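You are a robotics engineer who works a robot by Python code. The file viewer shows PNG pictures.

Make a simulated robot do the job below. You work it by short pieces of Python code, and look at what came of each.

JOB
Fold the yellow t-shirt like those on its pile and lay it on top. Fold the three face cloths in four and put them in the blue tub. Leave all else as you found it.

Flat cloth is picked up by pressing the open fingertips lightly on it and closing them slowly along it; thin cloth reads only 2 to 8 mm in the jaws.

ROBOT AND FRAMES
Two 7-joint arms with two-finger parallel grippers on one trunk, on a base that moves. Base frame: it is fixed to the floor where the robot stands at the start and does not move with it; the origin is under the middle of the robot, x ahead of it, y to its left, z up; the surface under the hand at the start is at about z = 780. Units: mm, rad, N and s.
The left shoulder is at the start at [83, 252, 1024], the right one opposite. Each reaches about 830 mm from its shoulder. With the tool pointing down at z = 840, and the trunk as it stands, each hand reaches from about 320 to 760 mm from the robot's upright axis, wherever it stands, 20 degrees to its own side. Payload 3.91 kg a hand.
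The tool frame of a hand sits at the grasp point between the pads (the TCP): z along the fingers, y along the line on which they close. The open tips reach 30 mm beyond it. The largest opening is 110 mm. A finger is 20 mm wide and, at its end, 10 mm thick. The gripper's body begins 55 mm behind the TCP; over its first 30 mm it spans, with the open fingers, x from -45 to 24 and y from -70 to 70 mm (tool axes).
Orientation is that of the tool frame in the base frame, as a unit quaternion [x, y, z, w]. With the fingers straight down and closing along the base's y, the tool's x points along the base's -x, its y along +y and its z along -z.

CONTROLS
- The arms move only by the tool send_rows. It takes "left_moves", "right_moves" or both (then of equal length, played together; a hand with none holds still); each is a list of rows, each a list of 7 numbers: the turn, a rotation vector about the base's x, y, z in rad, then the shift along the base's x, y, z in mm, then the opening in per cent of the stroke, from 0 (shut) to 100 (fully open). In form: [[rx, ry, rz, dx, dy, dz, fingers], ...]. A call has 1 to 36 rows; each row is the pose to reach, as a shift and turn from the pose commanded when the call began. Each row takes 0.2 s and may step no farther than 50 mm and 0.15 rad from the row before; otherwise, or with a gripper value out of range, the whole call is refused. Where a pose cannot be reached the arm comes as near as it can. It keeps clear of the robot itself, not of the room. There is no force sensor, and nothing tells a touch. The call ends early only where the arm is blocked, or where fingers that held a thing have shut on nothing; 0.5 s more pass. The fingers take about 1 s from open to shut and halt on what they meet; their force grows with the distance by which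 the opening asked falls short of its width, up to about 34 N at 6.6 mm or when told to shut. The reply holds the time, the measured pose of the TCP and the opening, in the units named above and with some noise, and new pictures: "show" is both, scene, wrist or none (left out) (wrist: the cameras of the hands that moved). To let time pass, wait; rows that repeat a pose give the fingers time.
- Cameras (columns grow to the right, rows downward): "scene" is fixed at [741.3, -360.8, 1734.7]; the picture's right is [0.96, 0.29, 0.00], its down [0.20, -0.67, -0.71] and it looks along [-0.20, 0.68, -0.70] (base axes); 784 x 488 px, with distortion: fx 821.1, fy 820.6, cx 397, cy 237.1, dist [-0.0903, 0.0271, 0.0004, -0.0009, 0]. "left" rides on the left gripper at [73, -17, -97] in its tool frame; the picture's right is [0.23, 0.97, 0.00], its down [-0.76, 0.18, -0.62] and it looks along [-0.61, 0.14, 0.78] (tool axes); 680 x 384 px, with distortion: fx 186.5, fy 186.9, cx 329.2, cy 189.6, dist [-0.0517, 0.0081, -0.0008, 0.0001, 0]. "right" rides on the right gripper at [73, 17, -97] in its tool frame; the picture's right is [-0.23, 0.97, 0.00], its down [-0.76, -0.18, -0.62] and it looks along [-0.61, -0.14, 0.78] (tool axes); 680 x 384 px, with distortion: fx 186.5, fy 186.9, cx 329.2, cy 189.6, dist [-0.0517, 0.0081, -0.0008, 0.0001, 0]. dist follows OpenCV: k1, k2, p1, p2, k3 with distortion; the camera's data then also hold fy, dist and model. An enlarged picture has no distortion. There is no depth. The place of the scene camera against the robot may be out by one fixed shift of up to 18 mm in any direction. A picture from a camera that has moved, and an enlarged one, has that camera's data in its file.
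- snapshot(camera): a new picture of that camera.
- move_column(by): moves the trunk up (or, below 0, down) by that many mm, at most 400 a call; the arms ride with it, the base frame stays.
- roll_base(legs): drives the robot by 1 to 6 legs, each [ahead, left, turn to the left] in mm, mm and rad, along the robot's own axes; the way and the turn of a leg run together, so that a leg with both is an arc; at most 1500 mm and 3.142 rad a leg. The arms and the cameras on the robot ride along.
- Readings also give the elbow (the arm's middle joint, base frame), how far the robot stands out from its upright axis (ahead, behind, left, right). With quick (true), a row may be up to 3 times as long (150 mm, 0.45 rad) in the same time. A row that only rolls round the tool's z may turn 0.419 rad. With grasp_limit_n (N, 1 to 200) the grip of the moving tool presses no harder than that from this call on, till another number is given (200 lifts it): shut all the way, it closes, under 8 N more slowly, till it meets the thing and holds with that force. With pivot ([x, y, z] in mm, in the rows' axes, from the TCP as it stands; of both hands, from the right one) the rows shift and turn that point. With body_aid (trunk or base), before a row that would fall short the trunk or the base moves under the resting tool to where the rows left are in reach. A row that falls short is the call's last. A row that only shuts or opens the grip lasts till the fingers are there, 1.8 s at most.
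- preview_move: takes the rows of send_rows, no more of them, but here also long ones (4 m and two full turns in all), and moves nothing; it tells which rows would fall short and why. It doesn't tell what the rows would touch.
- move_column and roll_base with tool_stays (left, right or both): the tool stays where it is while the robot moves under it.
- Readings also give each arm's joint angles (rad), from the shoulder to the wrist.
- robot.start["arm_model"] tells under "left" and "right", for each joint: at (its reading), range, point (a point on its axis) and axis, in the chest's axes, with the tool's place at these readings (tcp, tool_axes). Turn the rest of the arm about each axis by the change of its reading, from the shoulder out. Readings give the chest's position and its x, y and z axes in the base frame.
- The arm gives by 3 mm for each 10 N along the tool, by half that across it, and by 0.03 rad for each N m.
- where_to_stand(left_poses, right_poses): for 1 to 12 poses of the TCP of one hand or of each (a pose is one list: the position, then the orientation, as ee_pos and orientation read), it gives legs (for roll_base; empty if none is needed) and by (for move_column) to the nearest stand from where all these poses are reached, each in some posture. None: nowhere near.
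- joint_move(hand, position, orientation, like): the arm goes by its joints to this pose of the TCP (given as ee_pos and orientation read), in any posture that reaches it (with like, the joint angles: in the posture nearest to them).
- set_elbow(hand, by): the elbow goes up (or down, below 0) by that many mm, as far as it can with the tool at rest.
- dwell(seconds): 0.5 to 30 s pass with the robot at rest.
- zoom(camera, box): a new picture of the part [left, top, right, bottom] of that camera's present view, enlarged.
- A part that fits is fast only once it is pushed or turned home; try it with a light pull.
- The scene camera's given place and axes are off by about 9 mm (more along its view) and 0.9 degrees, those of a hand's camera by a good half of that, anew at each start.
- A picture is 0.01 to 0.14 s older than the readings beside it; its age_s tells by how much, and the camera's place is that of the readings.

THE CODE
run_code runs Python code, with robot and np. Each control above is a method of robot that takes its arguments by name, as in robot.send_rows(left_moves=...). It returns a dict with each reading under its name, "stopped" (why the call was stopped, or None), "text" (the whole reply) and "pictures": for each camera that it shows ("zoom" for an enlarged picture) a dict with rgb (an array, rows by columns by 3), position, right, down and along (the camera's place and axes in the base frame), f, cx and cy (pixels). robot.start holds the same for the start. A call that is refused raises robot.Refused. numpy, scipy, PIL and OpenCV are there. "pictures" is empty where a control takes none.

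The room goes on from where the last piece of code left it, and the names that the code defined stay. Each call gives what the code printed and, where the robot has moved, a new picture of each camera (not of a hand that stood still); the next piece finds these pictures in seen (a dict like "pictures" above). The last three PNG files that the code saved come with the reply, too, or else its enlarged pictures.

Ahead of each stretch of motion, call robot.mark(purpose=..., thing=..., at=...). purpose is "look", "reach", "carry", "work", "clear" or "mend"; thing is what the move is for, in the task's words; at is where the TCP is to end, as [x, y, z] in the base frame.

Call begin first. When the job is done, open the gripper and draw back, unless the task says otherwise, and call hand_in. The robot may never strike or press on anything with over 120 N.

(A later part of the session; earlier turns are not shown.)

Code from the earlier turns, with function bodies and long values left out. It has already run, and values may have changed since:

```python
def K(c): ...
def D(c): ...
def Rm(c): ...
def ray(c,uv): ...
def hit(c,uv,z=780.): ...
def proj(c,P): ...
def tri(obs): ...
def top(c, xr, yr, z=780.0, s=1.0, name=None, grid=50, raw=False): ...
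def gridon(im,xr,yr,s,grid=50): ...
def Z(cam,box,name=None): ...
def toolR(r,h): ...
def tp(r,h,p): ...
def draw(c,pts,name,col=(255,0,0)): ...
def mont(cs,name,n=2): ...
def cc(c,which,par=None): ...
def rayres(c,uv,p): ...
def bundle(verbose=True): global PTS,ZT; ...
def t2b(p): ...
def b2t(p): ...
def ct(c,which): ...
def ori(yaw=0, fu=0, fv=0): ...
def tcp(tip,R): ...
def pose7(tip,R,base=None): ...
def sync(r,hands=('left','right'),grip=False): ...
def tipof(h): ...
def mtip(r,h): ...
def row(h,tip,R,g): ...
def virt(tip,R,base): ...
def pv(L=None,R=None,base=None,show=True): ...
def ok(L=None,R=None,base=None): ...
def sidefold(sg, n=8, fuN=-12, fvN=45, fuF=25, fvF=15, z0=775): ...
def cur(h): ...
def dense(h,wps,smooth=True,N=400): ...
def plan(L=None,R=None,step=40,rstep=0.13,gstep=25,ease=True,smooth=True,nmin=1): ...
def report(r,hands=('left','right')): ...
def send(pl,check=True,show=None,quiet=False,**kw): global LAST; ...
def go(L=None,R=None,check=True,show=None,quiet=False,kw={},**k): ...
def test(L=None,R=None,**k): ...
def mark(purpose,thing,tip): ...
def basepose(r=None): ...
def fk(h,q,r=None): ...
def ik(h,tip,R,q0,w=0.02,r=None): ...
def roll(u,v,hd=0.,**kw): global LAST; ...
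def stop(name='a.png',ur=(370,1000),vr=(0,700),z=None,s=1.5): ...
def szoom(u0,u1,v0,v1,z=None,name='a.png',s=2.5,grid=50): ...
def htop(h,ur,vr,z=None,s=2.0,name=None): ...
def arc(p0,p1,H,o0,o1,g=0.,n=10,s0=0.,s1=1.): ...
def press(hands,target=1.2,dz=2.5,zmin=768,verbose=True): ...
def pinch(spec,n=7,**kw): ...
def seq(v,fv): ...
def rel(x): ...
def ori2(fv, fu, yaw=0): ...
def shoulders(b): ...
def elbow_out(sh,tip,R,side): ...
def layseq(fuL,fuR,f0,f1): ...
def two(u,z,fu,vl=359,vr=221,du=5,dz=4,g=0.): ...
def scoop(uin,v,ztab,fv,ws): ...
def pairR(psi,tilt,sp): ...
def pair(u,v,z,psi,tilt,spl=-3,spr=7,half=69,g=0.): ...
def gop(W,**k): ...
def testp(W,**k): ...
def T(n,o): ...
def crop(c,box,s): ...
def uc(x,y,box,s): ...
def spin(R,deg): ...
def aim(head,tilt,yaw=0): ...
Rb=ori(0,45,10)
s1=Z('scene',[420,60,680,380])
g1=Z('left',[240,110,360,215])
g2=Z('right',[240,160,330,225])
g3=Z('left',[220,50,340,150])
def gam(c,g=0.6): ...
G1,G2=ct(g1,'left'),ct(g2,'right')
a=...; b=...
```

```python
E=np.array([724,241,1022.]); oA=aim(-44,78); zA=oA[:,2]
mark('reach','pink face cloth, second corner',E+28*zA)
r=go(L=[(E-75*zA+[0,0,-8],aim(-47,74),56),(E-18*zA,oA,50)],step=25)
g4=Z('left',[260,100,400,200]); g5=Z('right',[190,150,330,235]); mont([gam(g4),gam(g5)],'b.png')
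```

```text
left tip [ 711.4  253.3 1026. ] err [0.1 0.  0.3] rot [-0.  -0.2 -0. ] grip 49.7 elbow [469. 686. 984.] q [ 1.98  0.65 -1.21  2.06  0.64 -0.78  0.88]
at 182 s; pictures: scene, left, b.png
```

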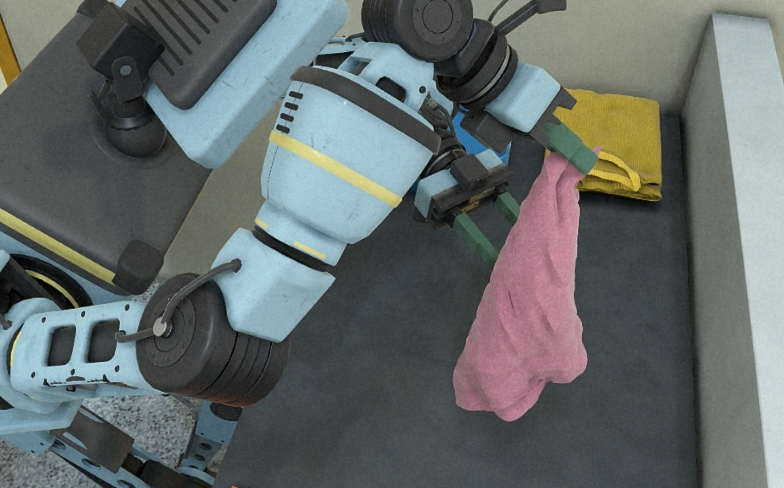

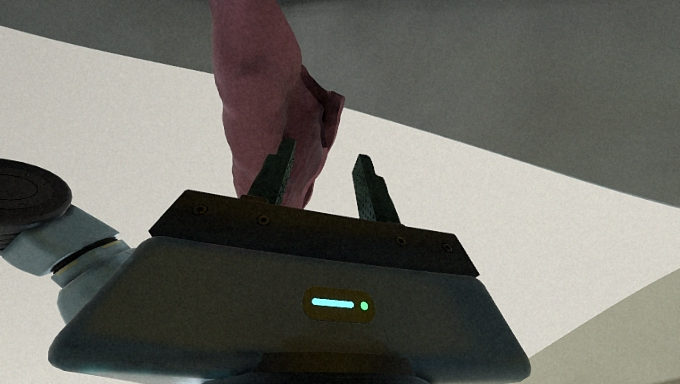

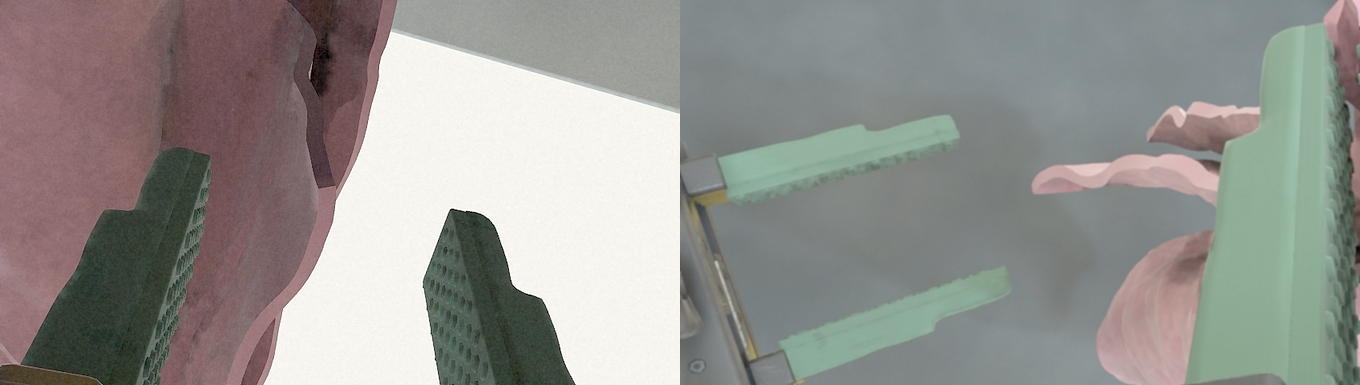

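```python
T('corner',[(ct(g4,'left'),(327,186)),(ct(g5,'right'),(1033-680,188))])
r=go(L=[(E+10*zA+[0,0,3],oA,46),(E+28*zA+[0,0,6],oA,36)],step=20)
mark('work','pink face cloth, pinch the second corner',E+28*zA)
r=go(L=[(tipof('left'),oA,14),(tipof('left'),oA,0)],gstep=14,ease=False)
g4=Z('left',[260,100,400,200]); g5=Z('right',[190,150,330,235]); mont([gam(g4),gam(g5)],'b.png')
```

```text
corner [ 729.  242. 1023.] [3.1, 3.1]
left tip [ 744.2  221.9 1022.5] err [ 0.5 -0.1  0.3] rot [ 0.1 -0.1 -0.1] grip 35.5 elbow [488. 651. 982.] q [ 1.99  0.53 -1.23  1.9   0.64 -0.74  0.84]
left tip [ 744.1  222.1 1022.5] err [0.4 0.1 0.3] rot [ 0.1 -0.1 -0.1] grip 3.5 elbow [488. 651. 982.] q [ 1.99  0.53 -1.23  1.9   0.64 -0.74  0.84]
at 189 s; pictures: scene, left, b.png
```

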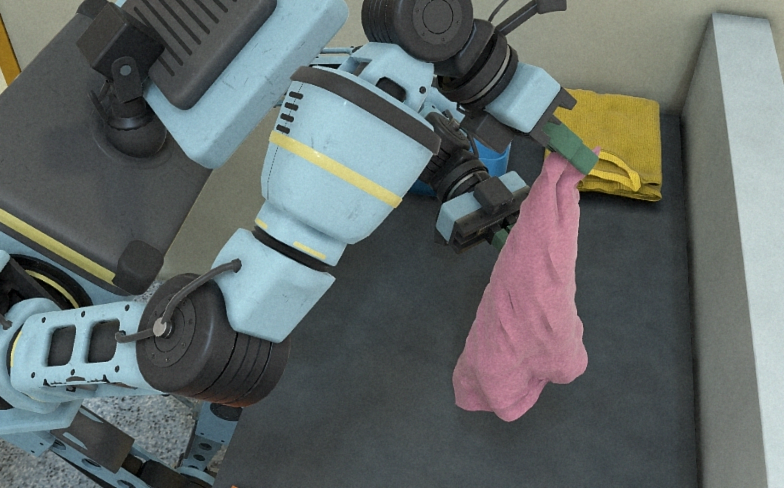

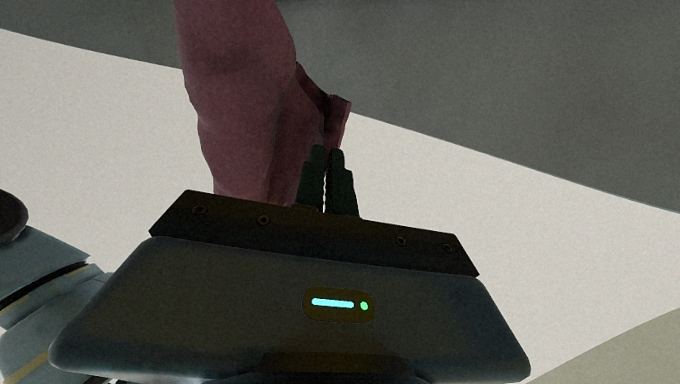

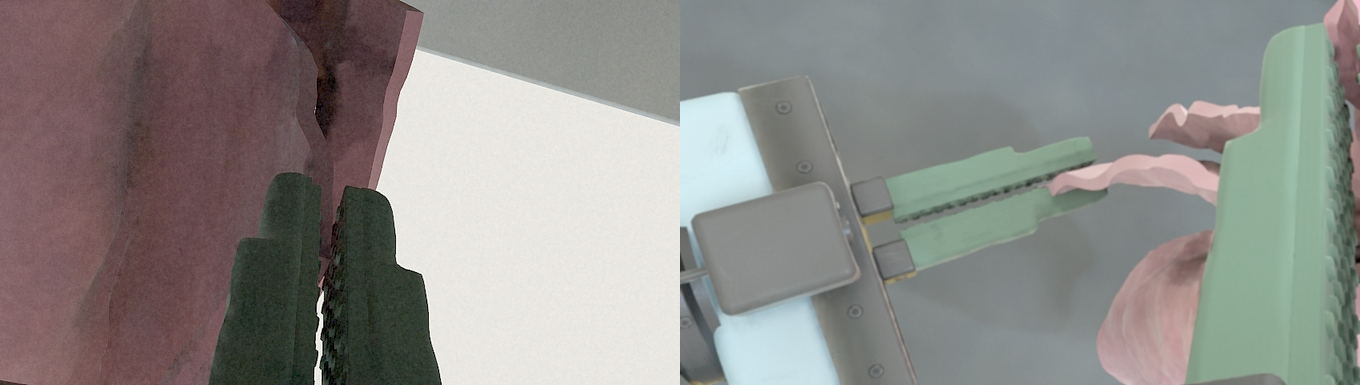

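```python
mark('work','pink face cloth, spread it',[640,270,1110])
Rw=[([735,160,1215],spin(ori(0,35,8),-170),0),([690,150,1165],spin(ori(0,22,8),-205),0),([640,155,1116],spin(ori(0,12,10),-240),0)]
Lw=[([715,285,1050],aim(-58,62),0),([675,345,1085],aim(-72,42),0),([636,385,1110],ori(-90,10,-22),0)]
r=go(L=Lw,R=Rw,step=22,rstep=0.13)
s1=Z('scene',[330,100,600,420]); g4=Z('left',[150,0,500,220]); g5=Z('right',[150,0,500,220]); mont([s1,gam(g4,0.8),g5],'b.png')
```

```text
left tip [ 636.4  384.8 1110.4] err [ 0.4 -0.2  0.4] rot [-0.2 -0.1  0.1] grip 3.4 elbow [ 447.  680. 1147.] q [ 2.58  0.63 -1.27  1.55  1.98 -1.68 -0.5 ]
right tip [ 639.8  154.3 1116.1] err [-0.2 -0.7  0.1] rot [0.1 0.2 0. ] grip 4.2 elbow [ 477. -117. 1164.] q [ 2.6   0.45 -1.24  1.48 -1.31  1.86  2.2 ]
at 193 s; pictures: scene, right, left, b.png
```

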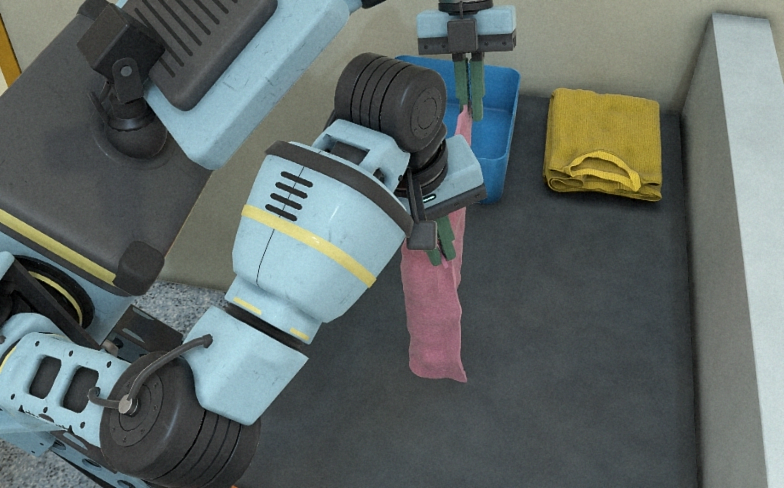

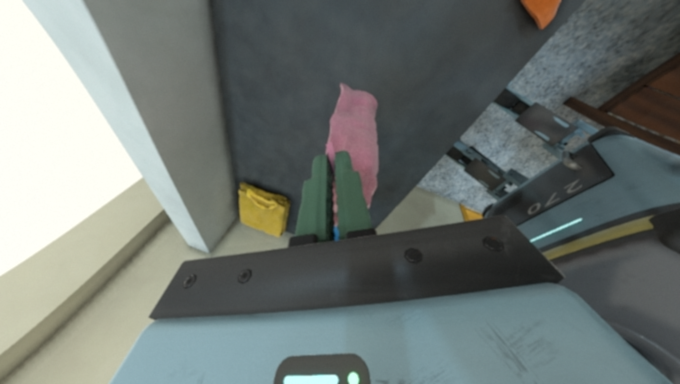

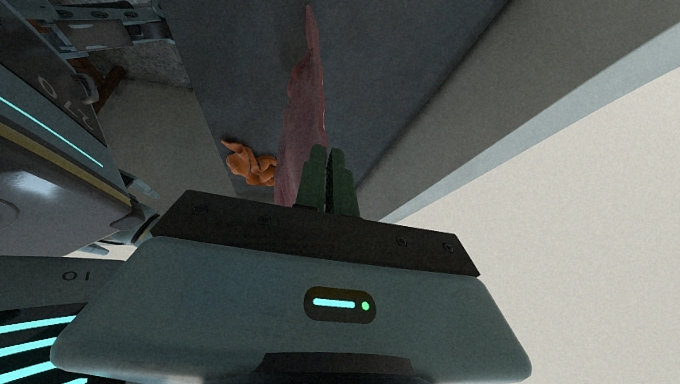

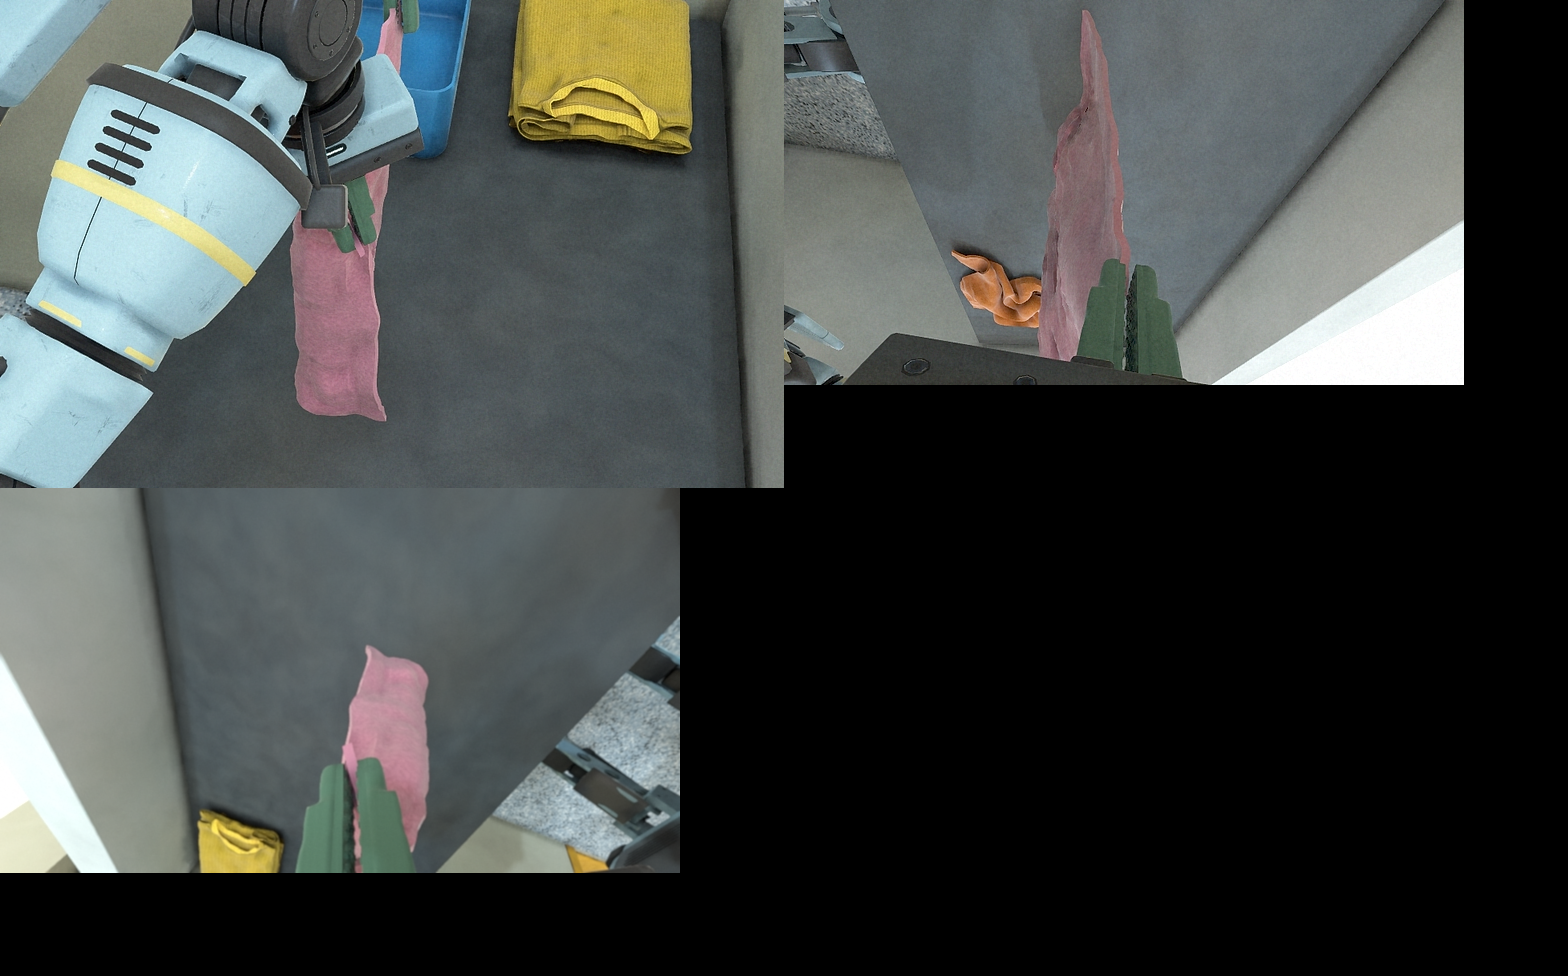

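```python
T('right bottom',[(ct(s1,'scene'),(385,420)),(ct(g5,'right'),(367,646-488))])
T('right bulge',[(ct(s1,'scene'),(297,402)),(ct(g5,'right'),(428,675-488))])
G4=ct(g4,'left')
for z in (820,835,850): print(hit(G4,(1087-784,10),z).round())
s2=Z('scene',[400,60,520,290],'b.png')
```

```text
right bottom [674. 170. 887.] [4.0, 4.0]
right bulge [602. 177. 878.] [5.8, 5.8]
[619. 393. 820.]
[618. 398. 835.]
[618. 402. 850.]
at 196 s; pictures: b.png
```

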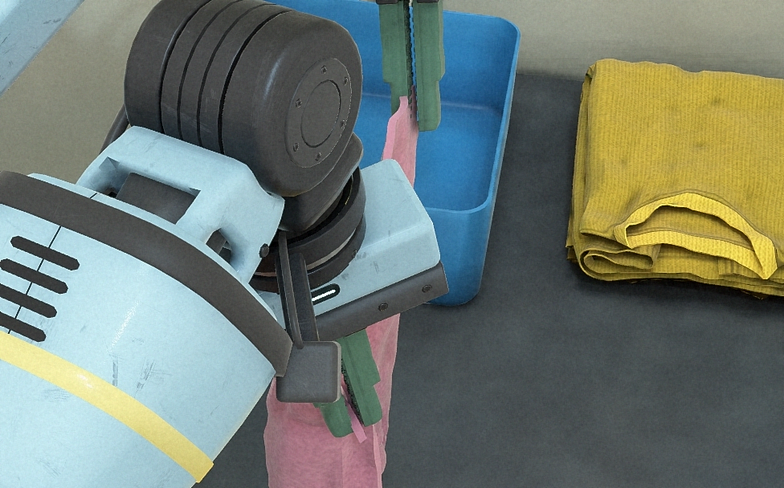

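```python
oR=ori(90,8,-20); oL=ori(-90,8,-15)
r=go(L=[([636,400,1110],oL,0)],R=[([640,142,1114],oR,0)],step=12,rstep=0.12)
s1=Z('scene',[330,100,600,440]); g4=Z('left',[150,0,500,220]); g5=Z('right',[200,20,450,220]); s2=Z('scene',[400,190,520,300]); mont([s1,gam(g4,0.8),g5,s2],'b.png')
```

```text
left tip [ 636.4  399.6 1110.1] err [ 0.4 -0.4  0.1] rot [ 0.1 -0.   0. ] grip 3.4 elbow [ 450.  668. 1159.] q [ 2.62  0.59 -1.31  1.5   1.96 -1.79 -0.52]
right tip [ 640.6  141.3 1114. ] err [ 0.6 -0.7 -0. ] rot [-0.3 -0.2 -0.2] grip 4.2 elbow [ 453.  -36. 1238.] q [ 2.88  0.2  -1.72  1.27 -1.22  2.01  2.57]
at 198 s; pictures: scene, right, left, b.png
```

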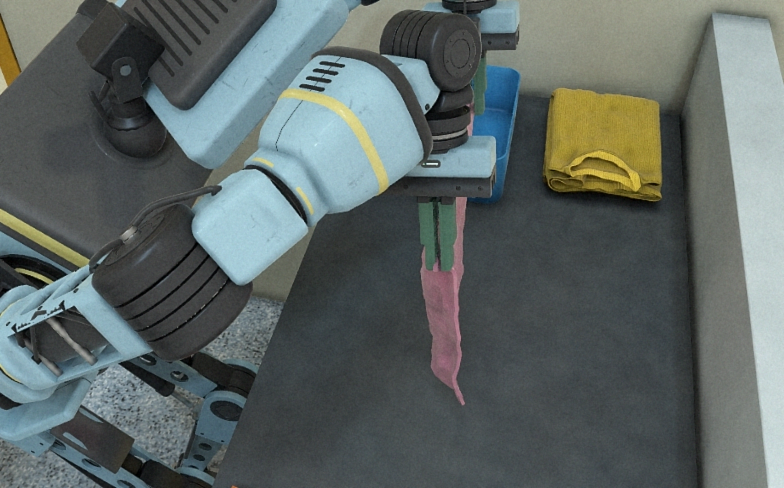

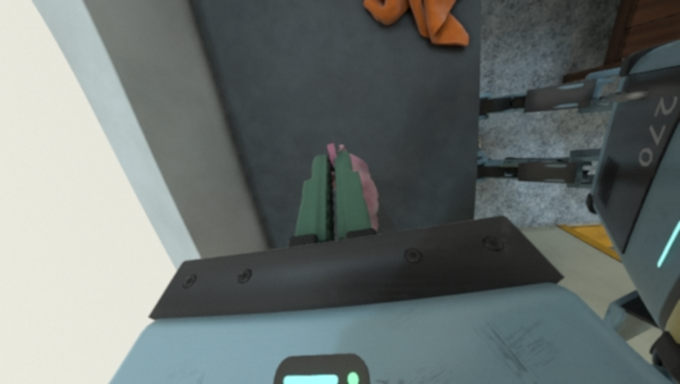

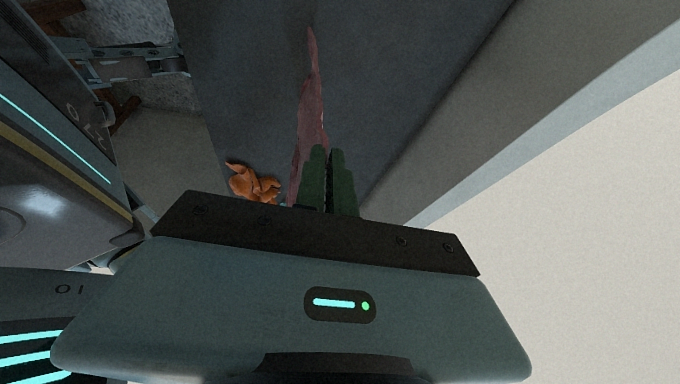

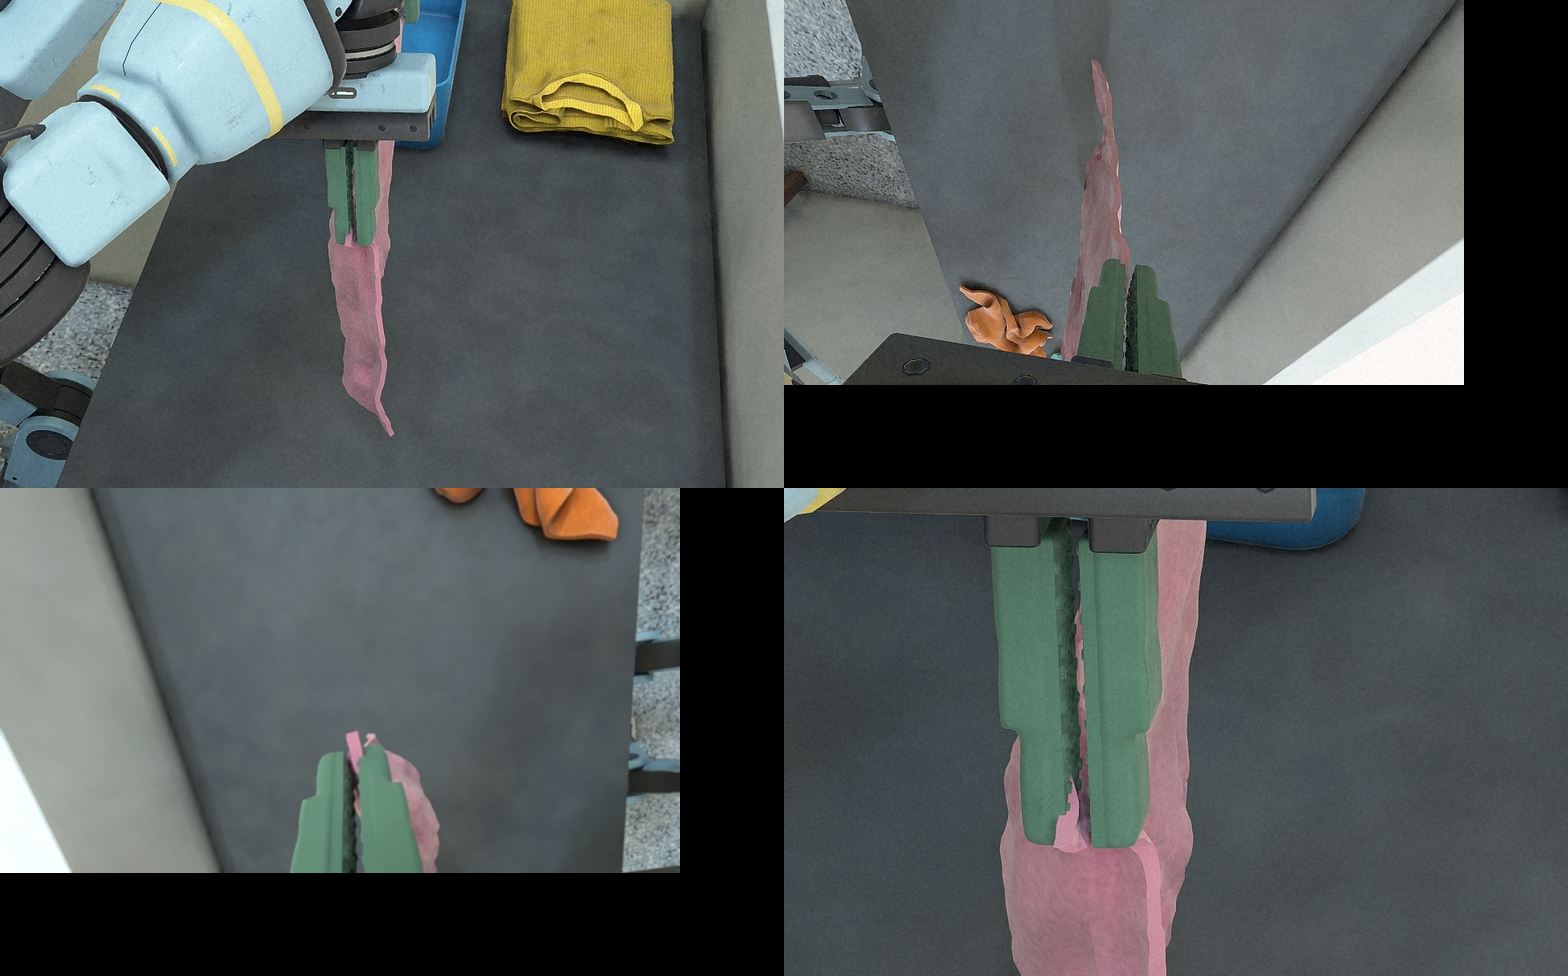

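```python
mark('work','pink face cloth, fold in half',[710,270,800])
def held(u,z,fu,vl=400,vr=140,g=0.,fl=-15,fr=-20): return ([u,vl,z],ori(-90,fu,fl),g),([u+4,vr,z+5],ori(90,fu,fr),g)
W=[held(720,1100,20),held(790,1078,30),held(750,1035,30),held(665,975,28),held(595,935,24),held(545,912,20)]
r=gop(W,step=22)
_=stop(ur=(400,900),vr=(50,550),s=1.8)
a=htop('left',(450,850),(50,500),z=783,s=1.7); b=htop('right',(450,850),(50,500),z=788,s=1.7); mont([a,b],'b.png')
```

```text
NOT SENT: right hand would fall short: row 18, 19, 20, 21, 22 (row 18: joint 6, 7 at its end (1 is at the shoulder); short by 12.0 mm and 0.017 rad; another posture of the arm reaches the last pose; with body_aid the robot looks for a place from which the rows are in reach)
Traceback (most recent call last):
  File "code90", line 5, in <module>
    r=gop(W,step=22)
  File "code56", line 6, in gop
    def gop(W,**k): return go(L=[w[0] for w in W],R=[w[1] for w in W],**k)
                           ~~^^^^^^^^^^^^^^^^^^^^^^^^^^^^^^^^^^^^^^^^^^^^^
  File "code13", line 49, in go
    def go(L=None,R=None,check=True,show=None,quiet=False,kw={},**k): return send(plan(L,R,**k),check,show,quiet,**kw)
                                                                             ~~~~^^^^^^^^^^^^^^^^^^^^^^^^^^^^^^^^^^^^^
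  File "code13", line 40, in send
    if not p['text'].startswith('every row'): print('NOT SENT:',p['text']); raise RuntimeError('preview')
                                                                            ^^^^^^^^^^^^^^^^^^^^^^^^^^^^^
RuntimeError: preview
at 198 s; pictures: scene
```

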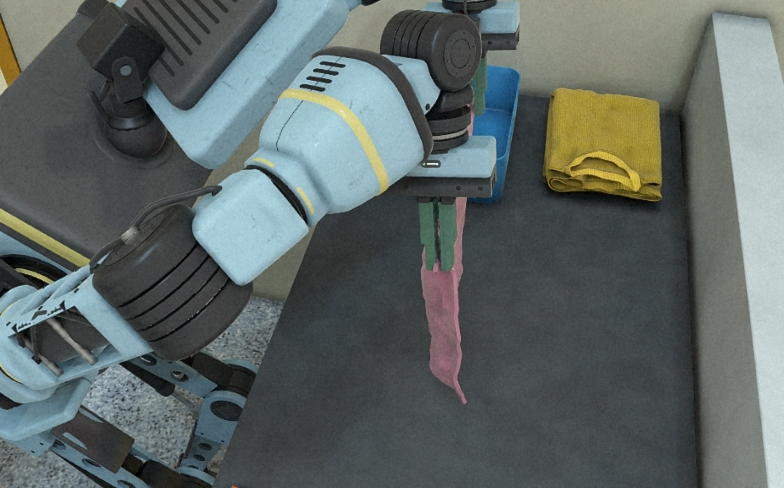

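```python
def held(u,z,fu,yr=90,vl=400,vr=140,g=0.,fl=-15,fr=-18): return ([u,vl,z],ori(-90,fu,fl),g),([u+4,vr,z+5],ori(yr,fu,fr),g)
W=[held(720,1100,20),held(790,1078,30),held(750,1035,28,94),held(665,975,20,102),held(595,935,13,110),held(550,912,8,116)]
r=gop(W,step=22)
_=stop(ur=(400,900),vr=(50,550),s=1.8)
a=htop('left',(450,850),(50,500),z=783,s=1.7); b=htop('right',(450,850),(50,500),z=788,s=1.7); mont([a,b],'b.png')
```

```text
left tip [549.5 399.9 911.7] err [-0.5 -0.1 -0.3] rot [-0.  -0.3 -0.1] grip 3.4 elbow [ 418.  745. 1072.] q [ 2.36  0.88 -1.45  2.2   1.75 -1.42 -0.24]
right tip [553.4 139.7 917.1] err [-0.6 -0.3  0.1] rot [-0.  -0.2 -0.4] grip 4.0 elbow [ 481.  -94. 1174.] q [ 2.68  0.38 -1.8   1.99 -1.3   1.68  2.66]
at 204 s; pictures: scene, right, left, a.png, b.png
```

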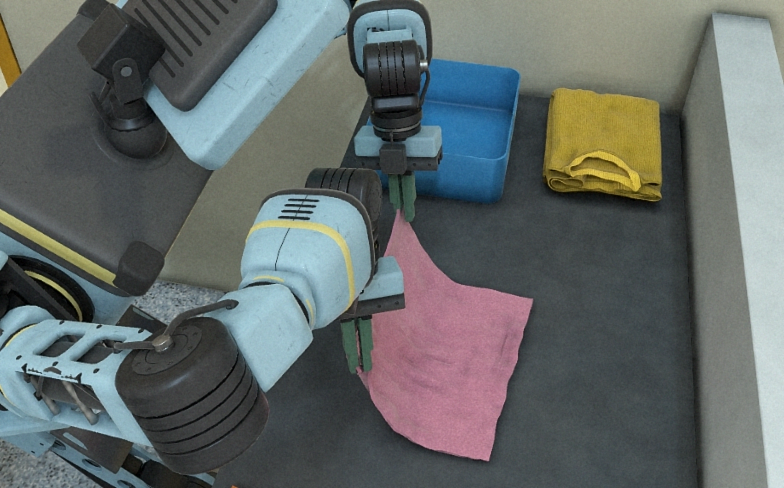

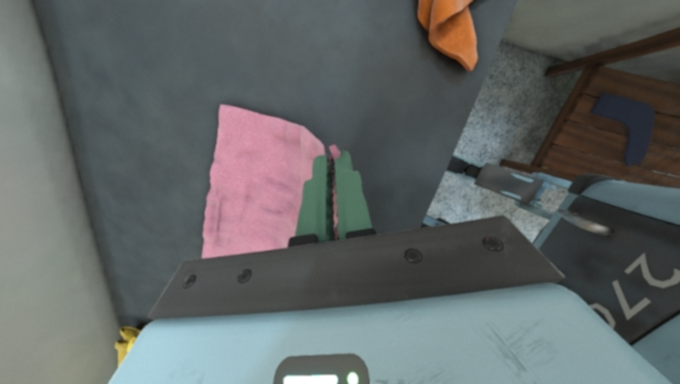

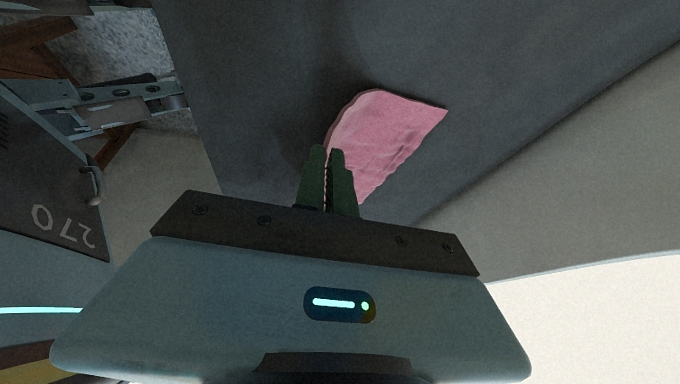

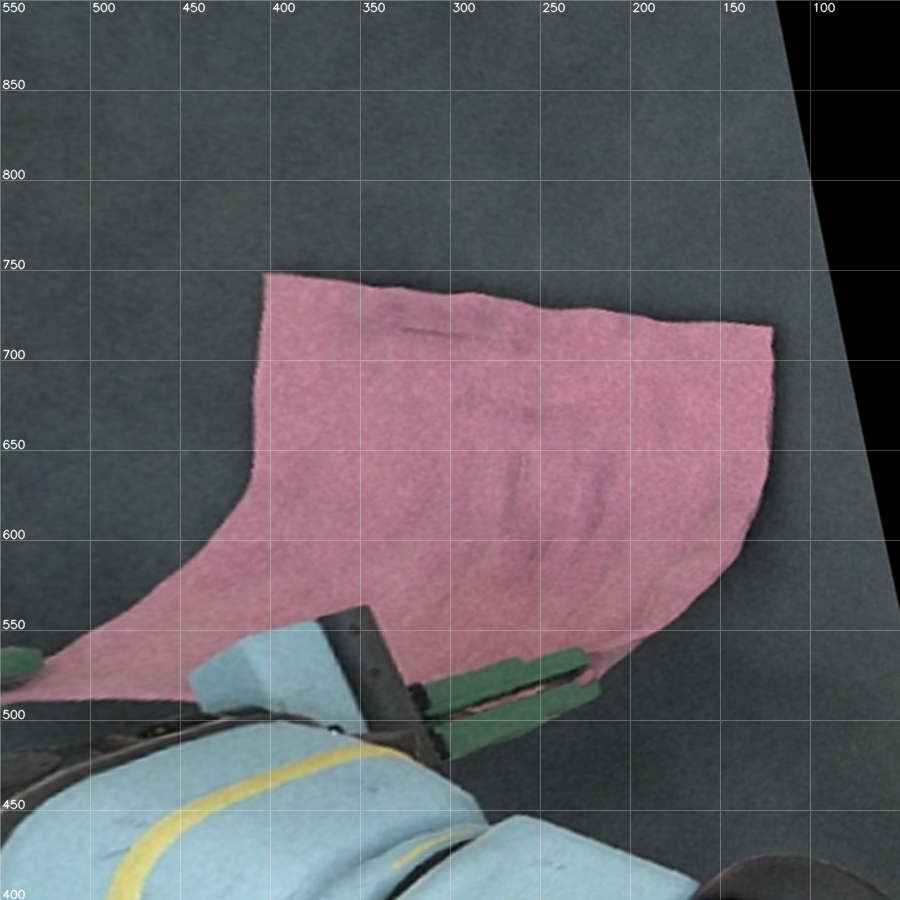

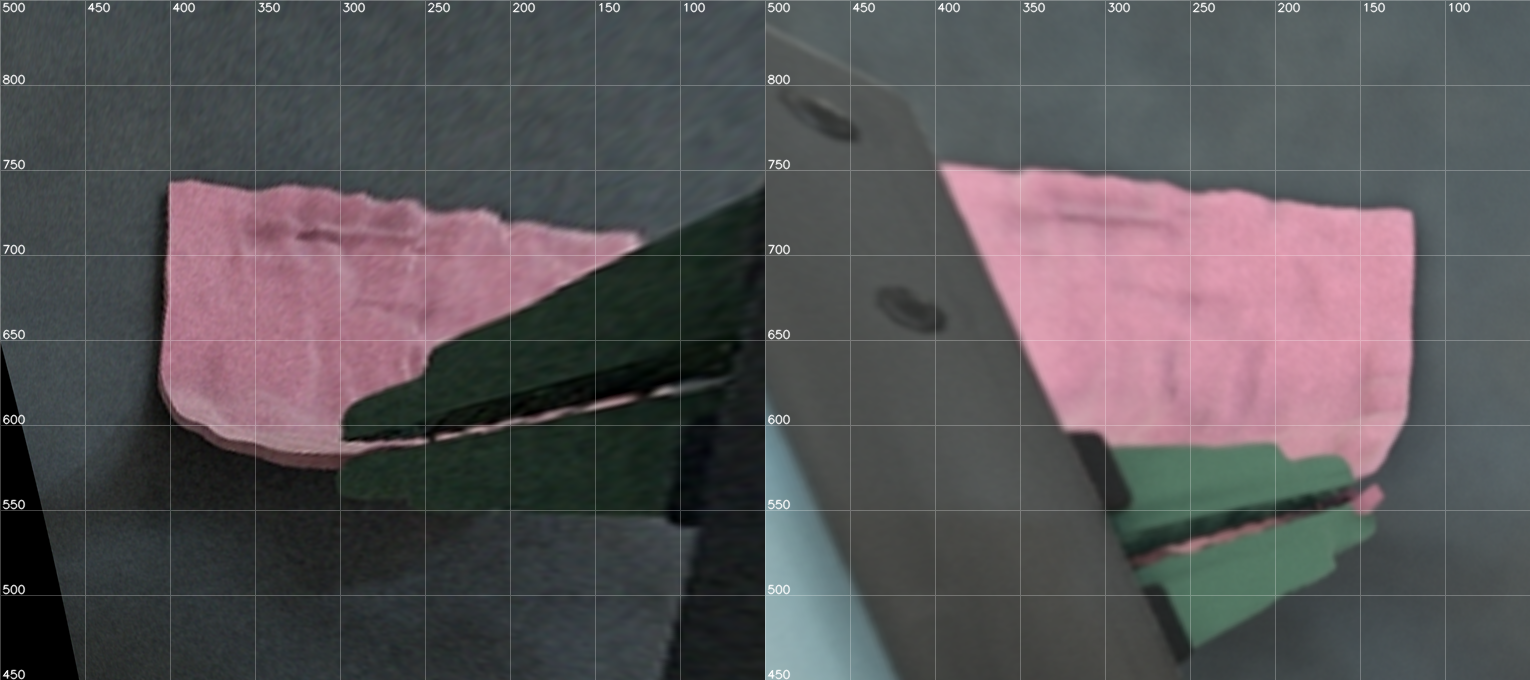

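```python
Lw=[([578,400,899],ori(-90,0,-15),0),([622,397,888],ori(-90,-10,-15),0),([672,393,857],ori(-90,-20,-13),0),([704,390,822],ori(-90,-28,-12),0),([718,389,800],ori(-90,-32,-12),0)]
Rw=[([578,141,895],ori(110,0,-18),0),([612,141,880],ori(102,-8,-20),0),([650,140,852],ori(95,-15,-22),0),([673,140,824],ori(90,-20,-24),0),([682,140,805],ori(88,-22,-25),0)]
r=go(L=Lw,R=Rw,step=18)
g4=Z('left',[200,40,450,220]); g5=Z('right',[220,60,450,230]); s1=Z('scene',[380,260,560,470]); mont([gam(g4,0.8),g5,s1],'b.png')
```

```text
NOT SENT: left hand would fall short: row 14 (row 14: joint 6 at its end (1 is at the shoulder); short by 4.0 mm and 0.017 rad; the last pose is in reach with the trunk moved by -50.0 mm; with body_aid the robot looks for a place from which the rows are in reach)
Traceback (most recent call last):
  File "code92", line 4, in <module>
    r=go(L=Lw,R=Rw,step=18)
  File "code13", line 49, in go
    def go(L=None,R=None,check=True,show=None,quiet=False,kw={},**k): return send(plan(L,R,**k),check,show,quiet,**kw)
                                                                             ~~~~^^^^^^^^^^^^^^^^^^^^^^^^^^^^^^^^^^^^^
  File "code13", line 40, in send
    if not p['text'].startswith('every row'): print('NOT SENT:',p['text']); raise RuntimeError('preview')
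                                                                            ^^^^^^^^^^^^^^^^^^^^^^^^^^^^^
RuntimeError: preview
at 204 s; pictures: scene
```

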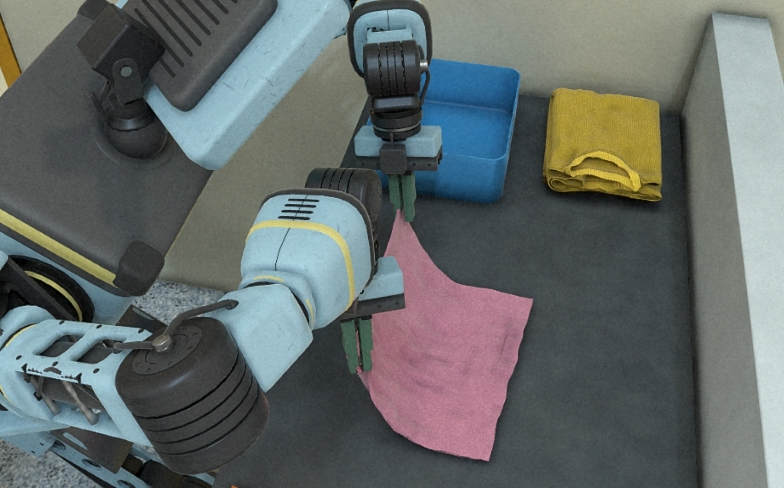

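```python
Lw=[([578,400,899],ori(-90,0,-15),0),([622,397,888],ori(-90,-10,-15),0),([672,393,857],ori(-90,-18,-13),0),([704,390,822],ori(-90,-23,-12),0),([718,389,799],ori(-90,-26,-12),0)]
r=go(L=Lw,R=Rw,step=18)
g4=Z('left',[200,40,450,220]); g5=Z('right',[220,60,450,230]); s1=Z('scene',[380,260,560,470]); mont([gam(g4,0.8),g5,s1],'b.png')
```

```text
left tip [718.  388.3 799. ] err [ 0.  -0.7 -0. ] rot [-0.2  0.  -0. ] grip 3.4 elbow [ 524.  538. 1007.] q [ 2.12  0.18 -1.56  0.64  1.94 -1.84 -1.08]
right tip [681.5 139.6 804.9] err [-0.5 -0.4 -0.1] rot [-0.1 -0.2 -0.1] grip 3.9 elbow [ 528.   40. 1057.] q [ 2.31 -0.03 -2.08  0.83 -1.15  1.88  2.38]
at 208 s; pictures: scene, right, left, b.png
```

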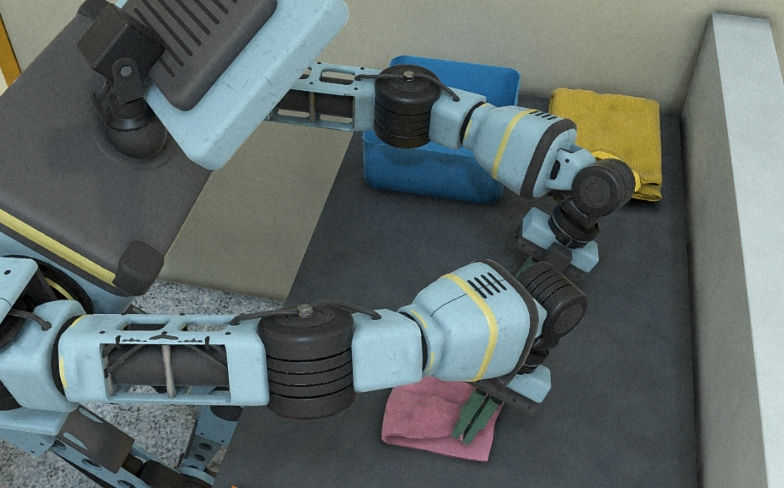

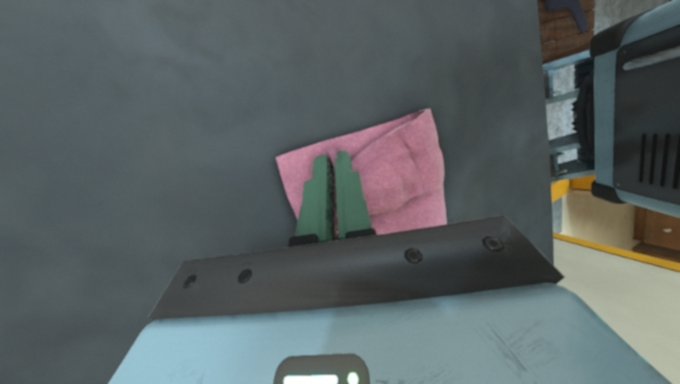

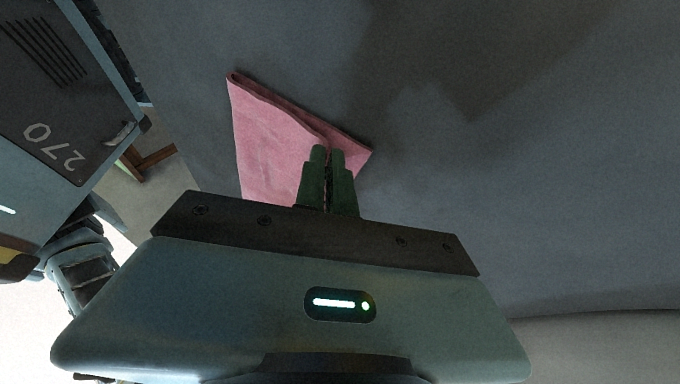

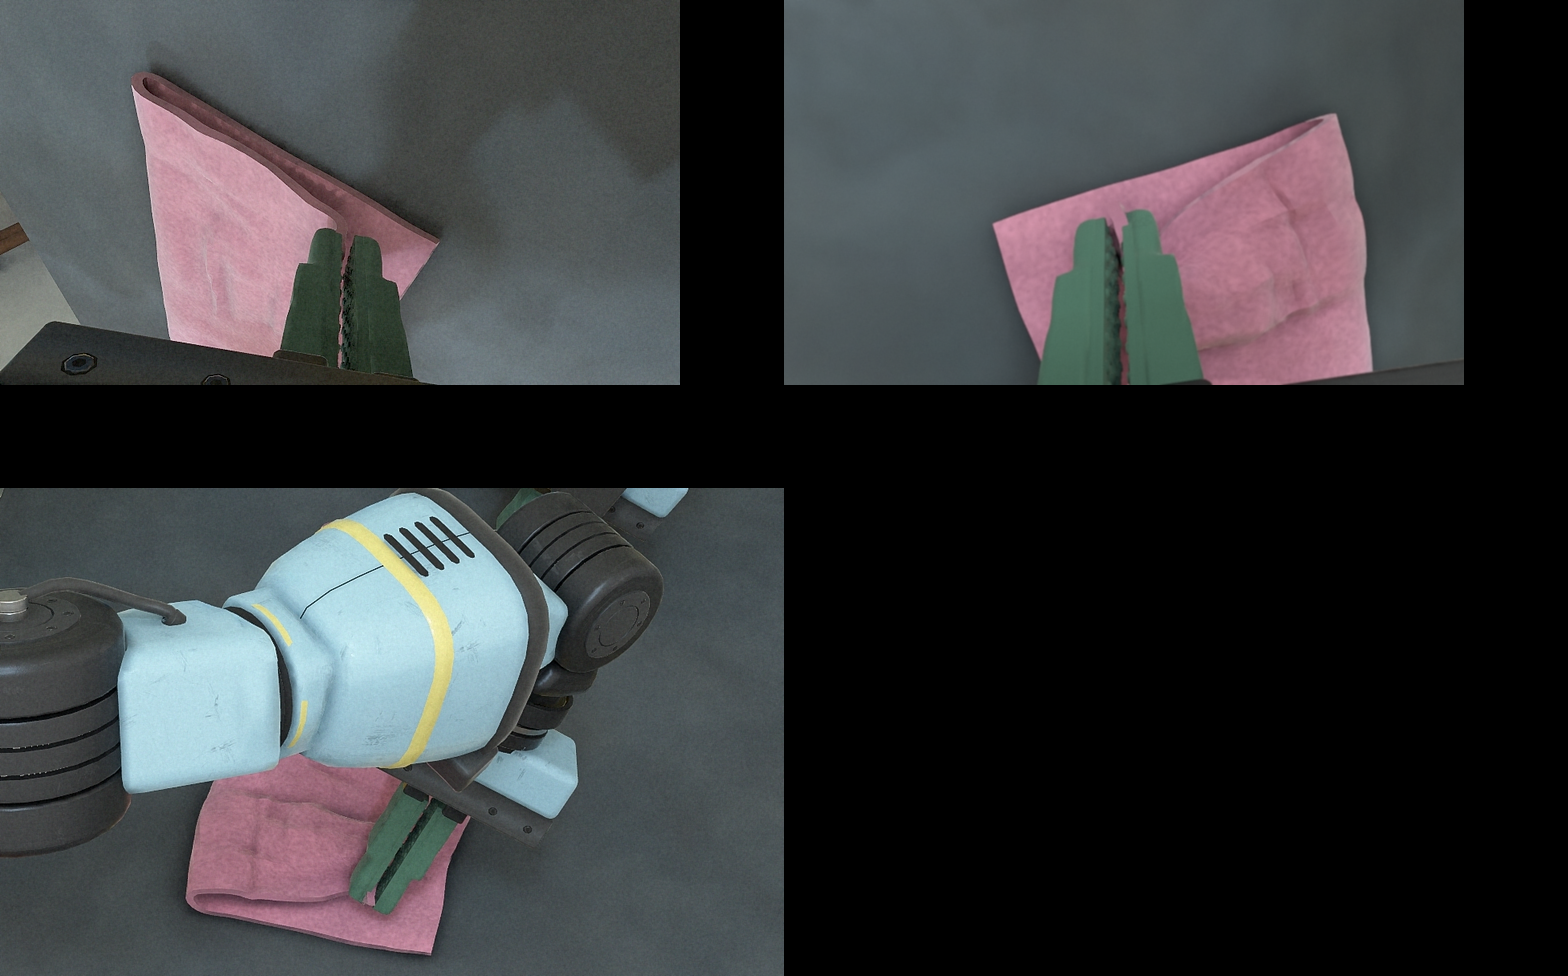

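```python
mark('clear','pink face cloth',[750,270,870])
Lw=[([719,389,799],ori(-90,-25,-12),20),([742,392,802],ori(-90,-16,-10),26),([762,394,818],ori(-90,-6,-6),30),([745,400,875],ori(-90,0,0),36)]
Rw=[([684,134,805],ori(88,-22,-24),20),([712,130,805],ori(90,-14,-18),26),([742,122,818],ori(95,-5,-10),30),([725,110,880],ori(110,0,0),36)]
r=go(L=Lw,R=Rw,step=20,gstep=12)
_=stop(ur=(450,850),vr=(50,500),z=787,s=2)
a=htop('left',(520,800),(80,450),z=787,s=2); b=htop('right',(520,800),(80,450),z=792,s=2); mont([a,b],'b.png')
```

```text
left tip [744.9 399.8 875.4] err [-0.1 -0.2  0.4] rot [-0.2  0.2 -0.2] grip 34.5 elbow [ 509.  596. 1079.] q [ 2.34  0.36 -1.66  1.16  1.74 -1.61 -0.79]
right tip [724.9 109.8 879.8] err [-0.1 -0.2 -0.2] rot [-0.1  0.1  0.1] grip 36.9 elbow [ 502. -102. 1118.] q [ 2.49  0.41 -1.88  1.31 -1.24  1.48  2.07]
at 210 s; pictures: scene, right, left, a.png, b.png
```

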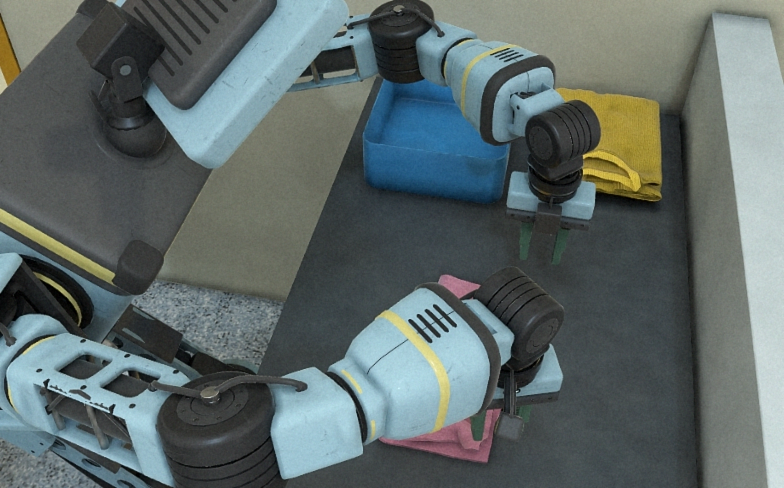

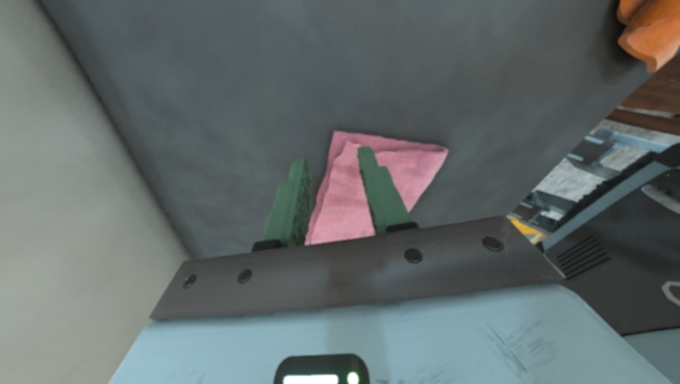

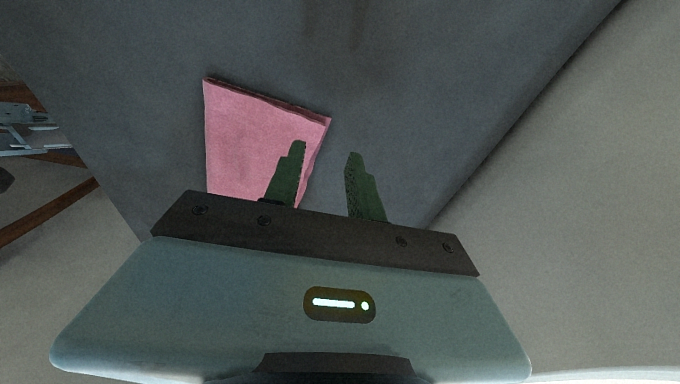

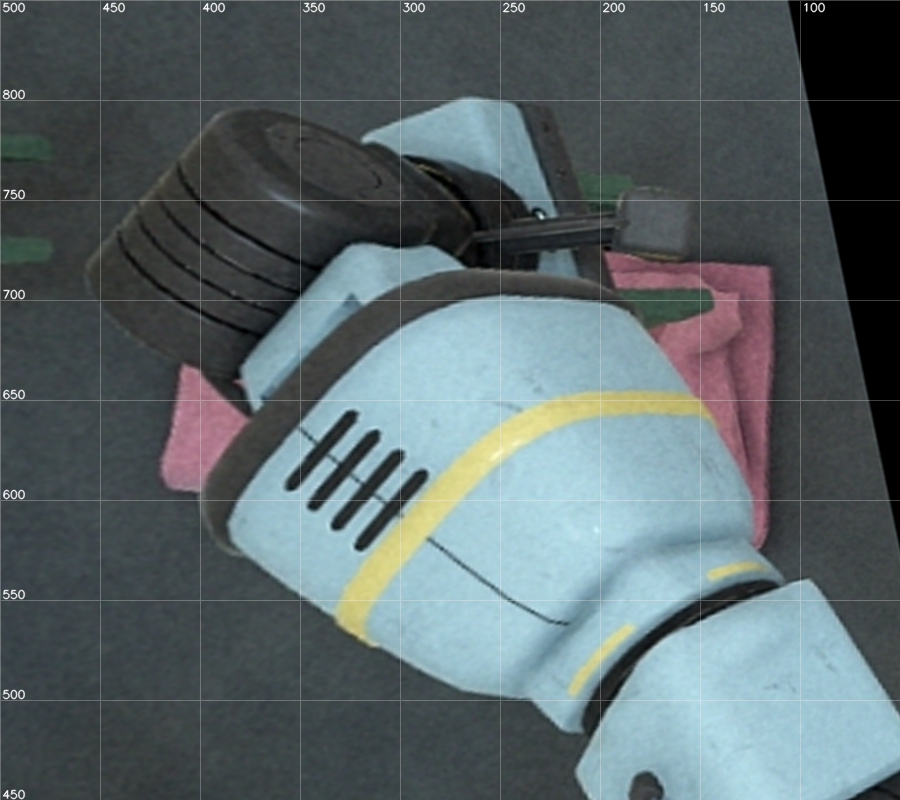

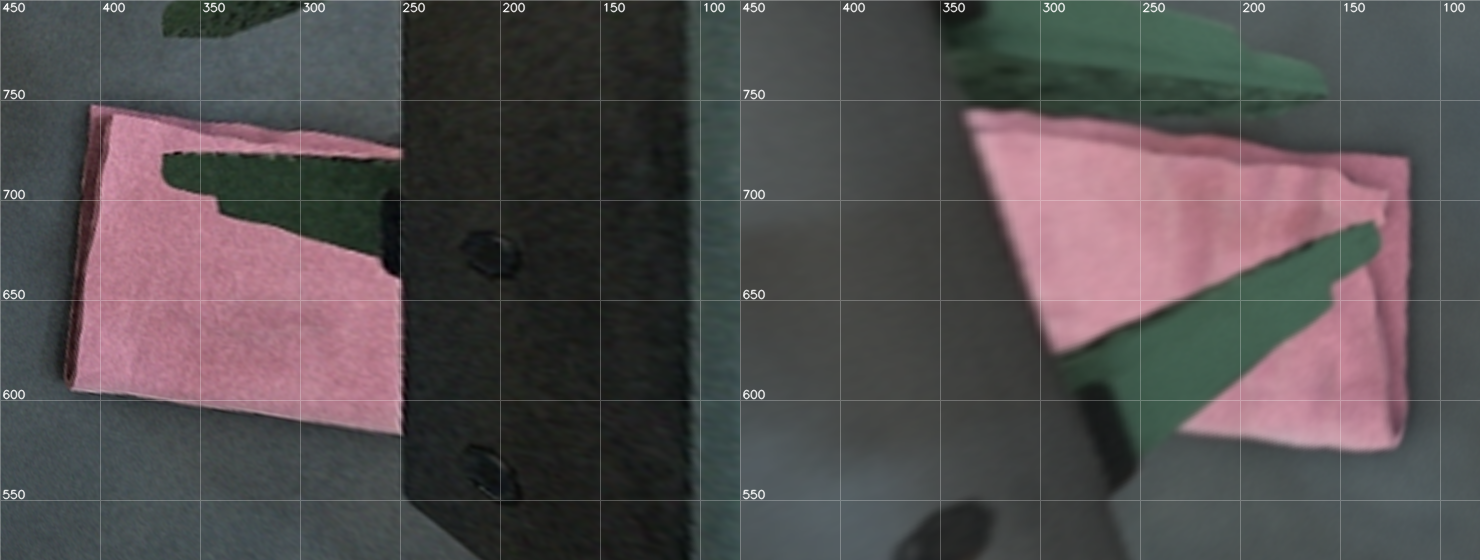

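```python
def scoop_pose(pin,d,yaw,ztab,w,diff=10.2,press=2.0,cap=25,lean=(0,0)):
    d=np.array(d,float); d/=np.linalg.norm(d); th=min(np.radians(cap),np.arcsin(min(1,diff/(w+5))))
    c=np.array(pin,float)-d*w/2*np.cos(th); t=np.degrees(th)*d+np.array(lean)
    return (np.array([c[0],c[1],ztab+(w/2+5)*np.sin(th)-press]),ori(yaw,t[0],t[1]))
def scoop_rows(pin,d,yaw,ztab,w0,**k):
    n=int(np.ceil((w0-13)/5.5)); ws=list(np.linspace(w0,13,n+1))+[0,0,0]
    return [(*scoop_pose(pin,d,yaw,ztab,max(ws[i+1],11),**k),ws[i]) for i in range(len(ws)-1)]
mark('reach','pink face cloth, right end',[648,130,790])
pin=(648,161); d=(0,1)
t,o=scoop_pose(pin,d,180,784,60,press=-3)
r=go(R=[([690,115,865],ori(145,0,4),50),(t+[0,0,35],o,60)],L=[([690,440,905],ori(-60,3,0),45),([630,470,930],ori(-25,5,0),55)])
g5=Z('right',[220,60,450,230]); s1=Z('scene',[360,360,520,475]); mont([g5,s1],'b.png')
b=htop('right',(540,780),(60,300),z=791,s=3,name='a.png')
```

```text
left tip [630.3 469.6 929.8] err [ 0.3 -0.4 -0.2] rot [ 0.  -0.2 -0.2] grip 54.3 elbow [ 432.  719. 1115.] q [ 2.54  0.78 -1.68  1.83  1.78 -1.61  0.6 ]
right tip [647.4 130.9 827.4] err [-0.6 -0.5 -0.1] rot [-0.1  0.1  0.2] grip 59.8 elbow [ 484. -164. 1077.] q [ 2.37  0.61 -1.78  1.73 -1.35  1.31  1.09]
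at 213 s; pictures: scene, right, left, b.png, a.png
```

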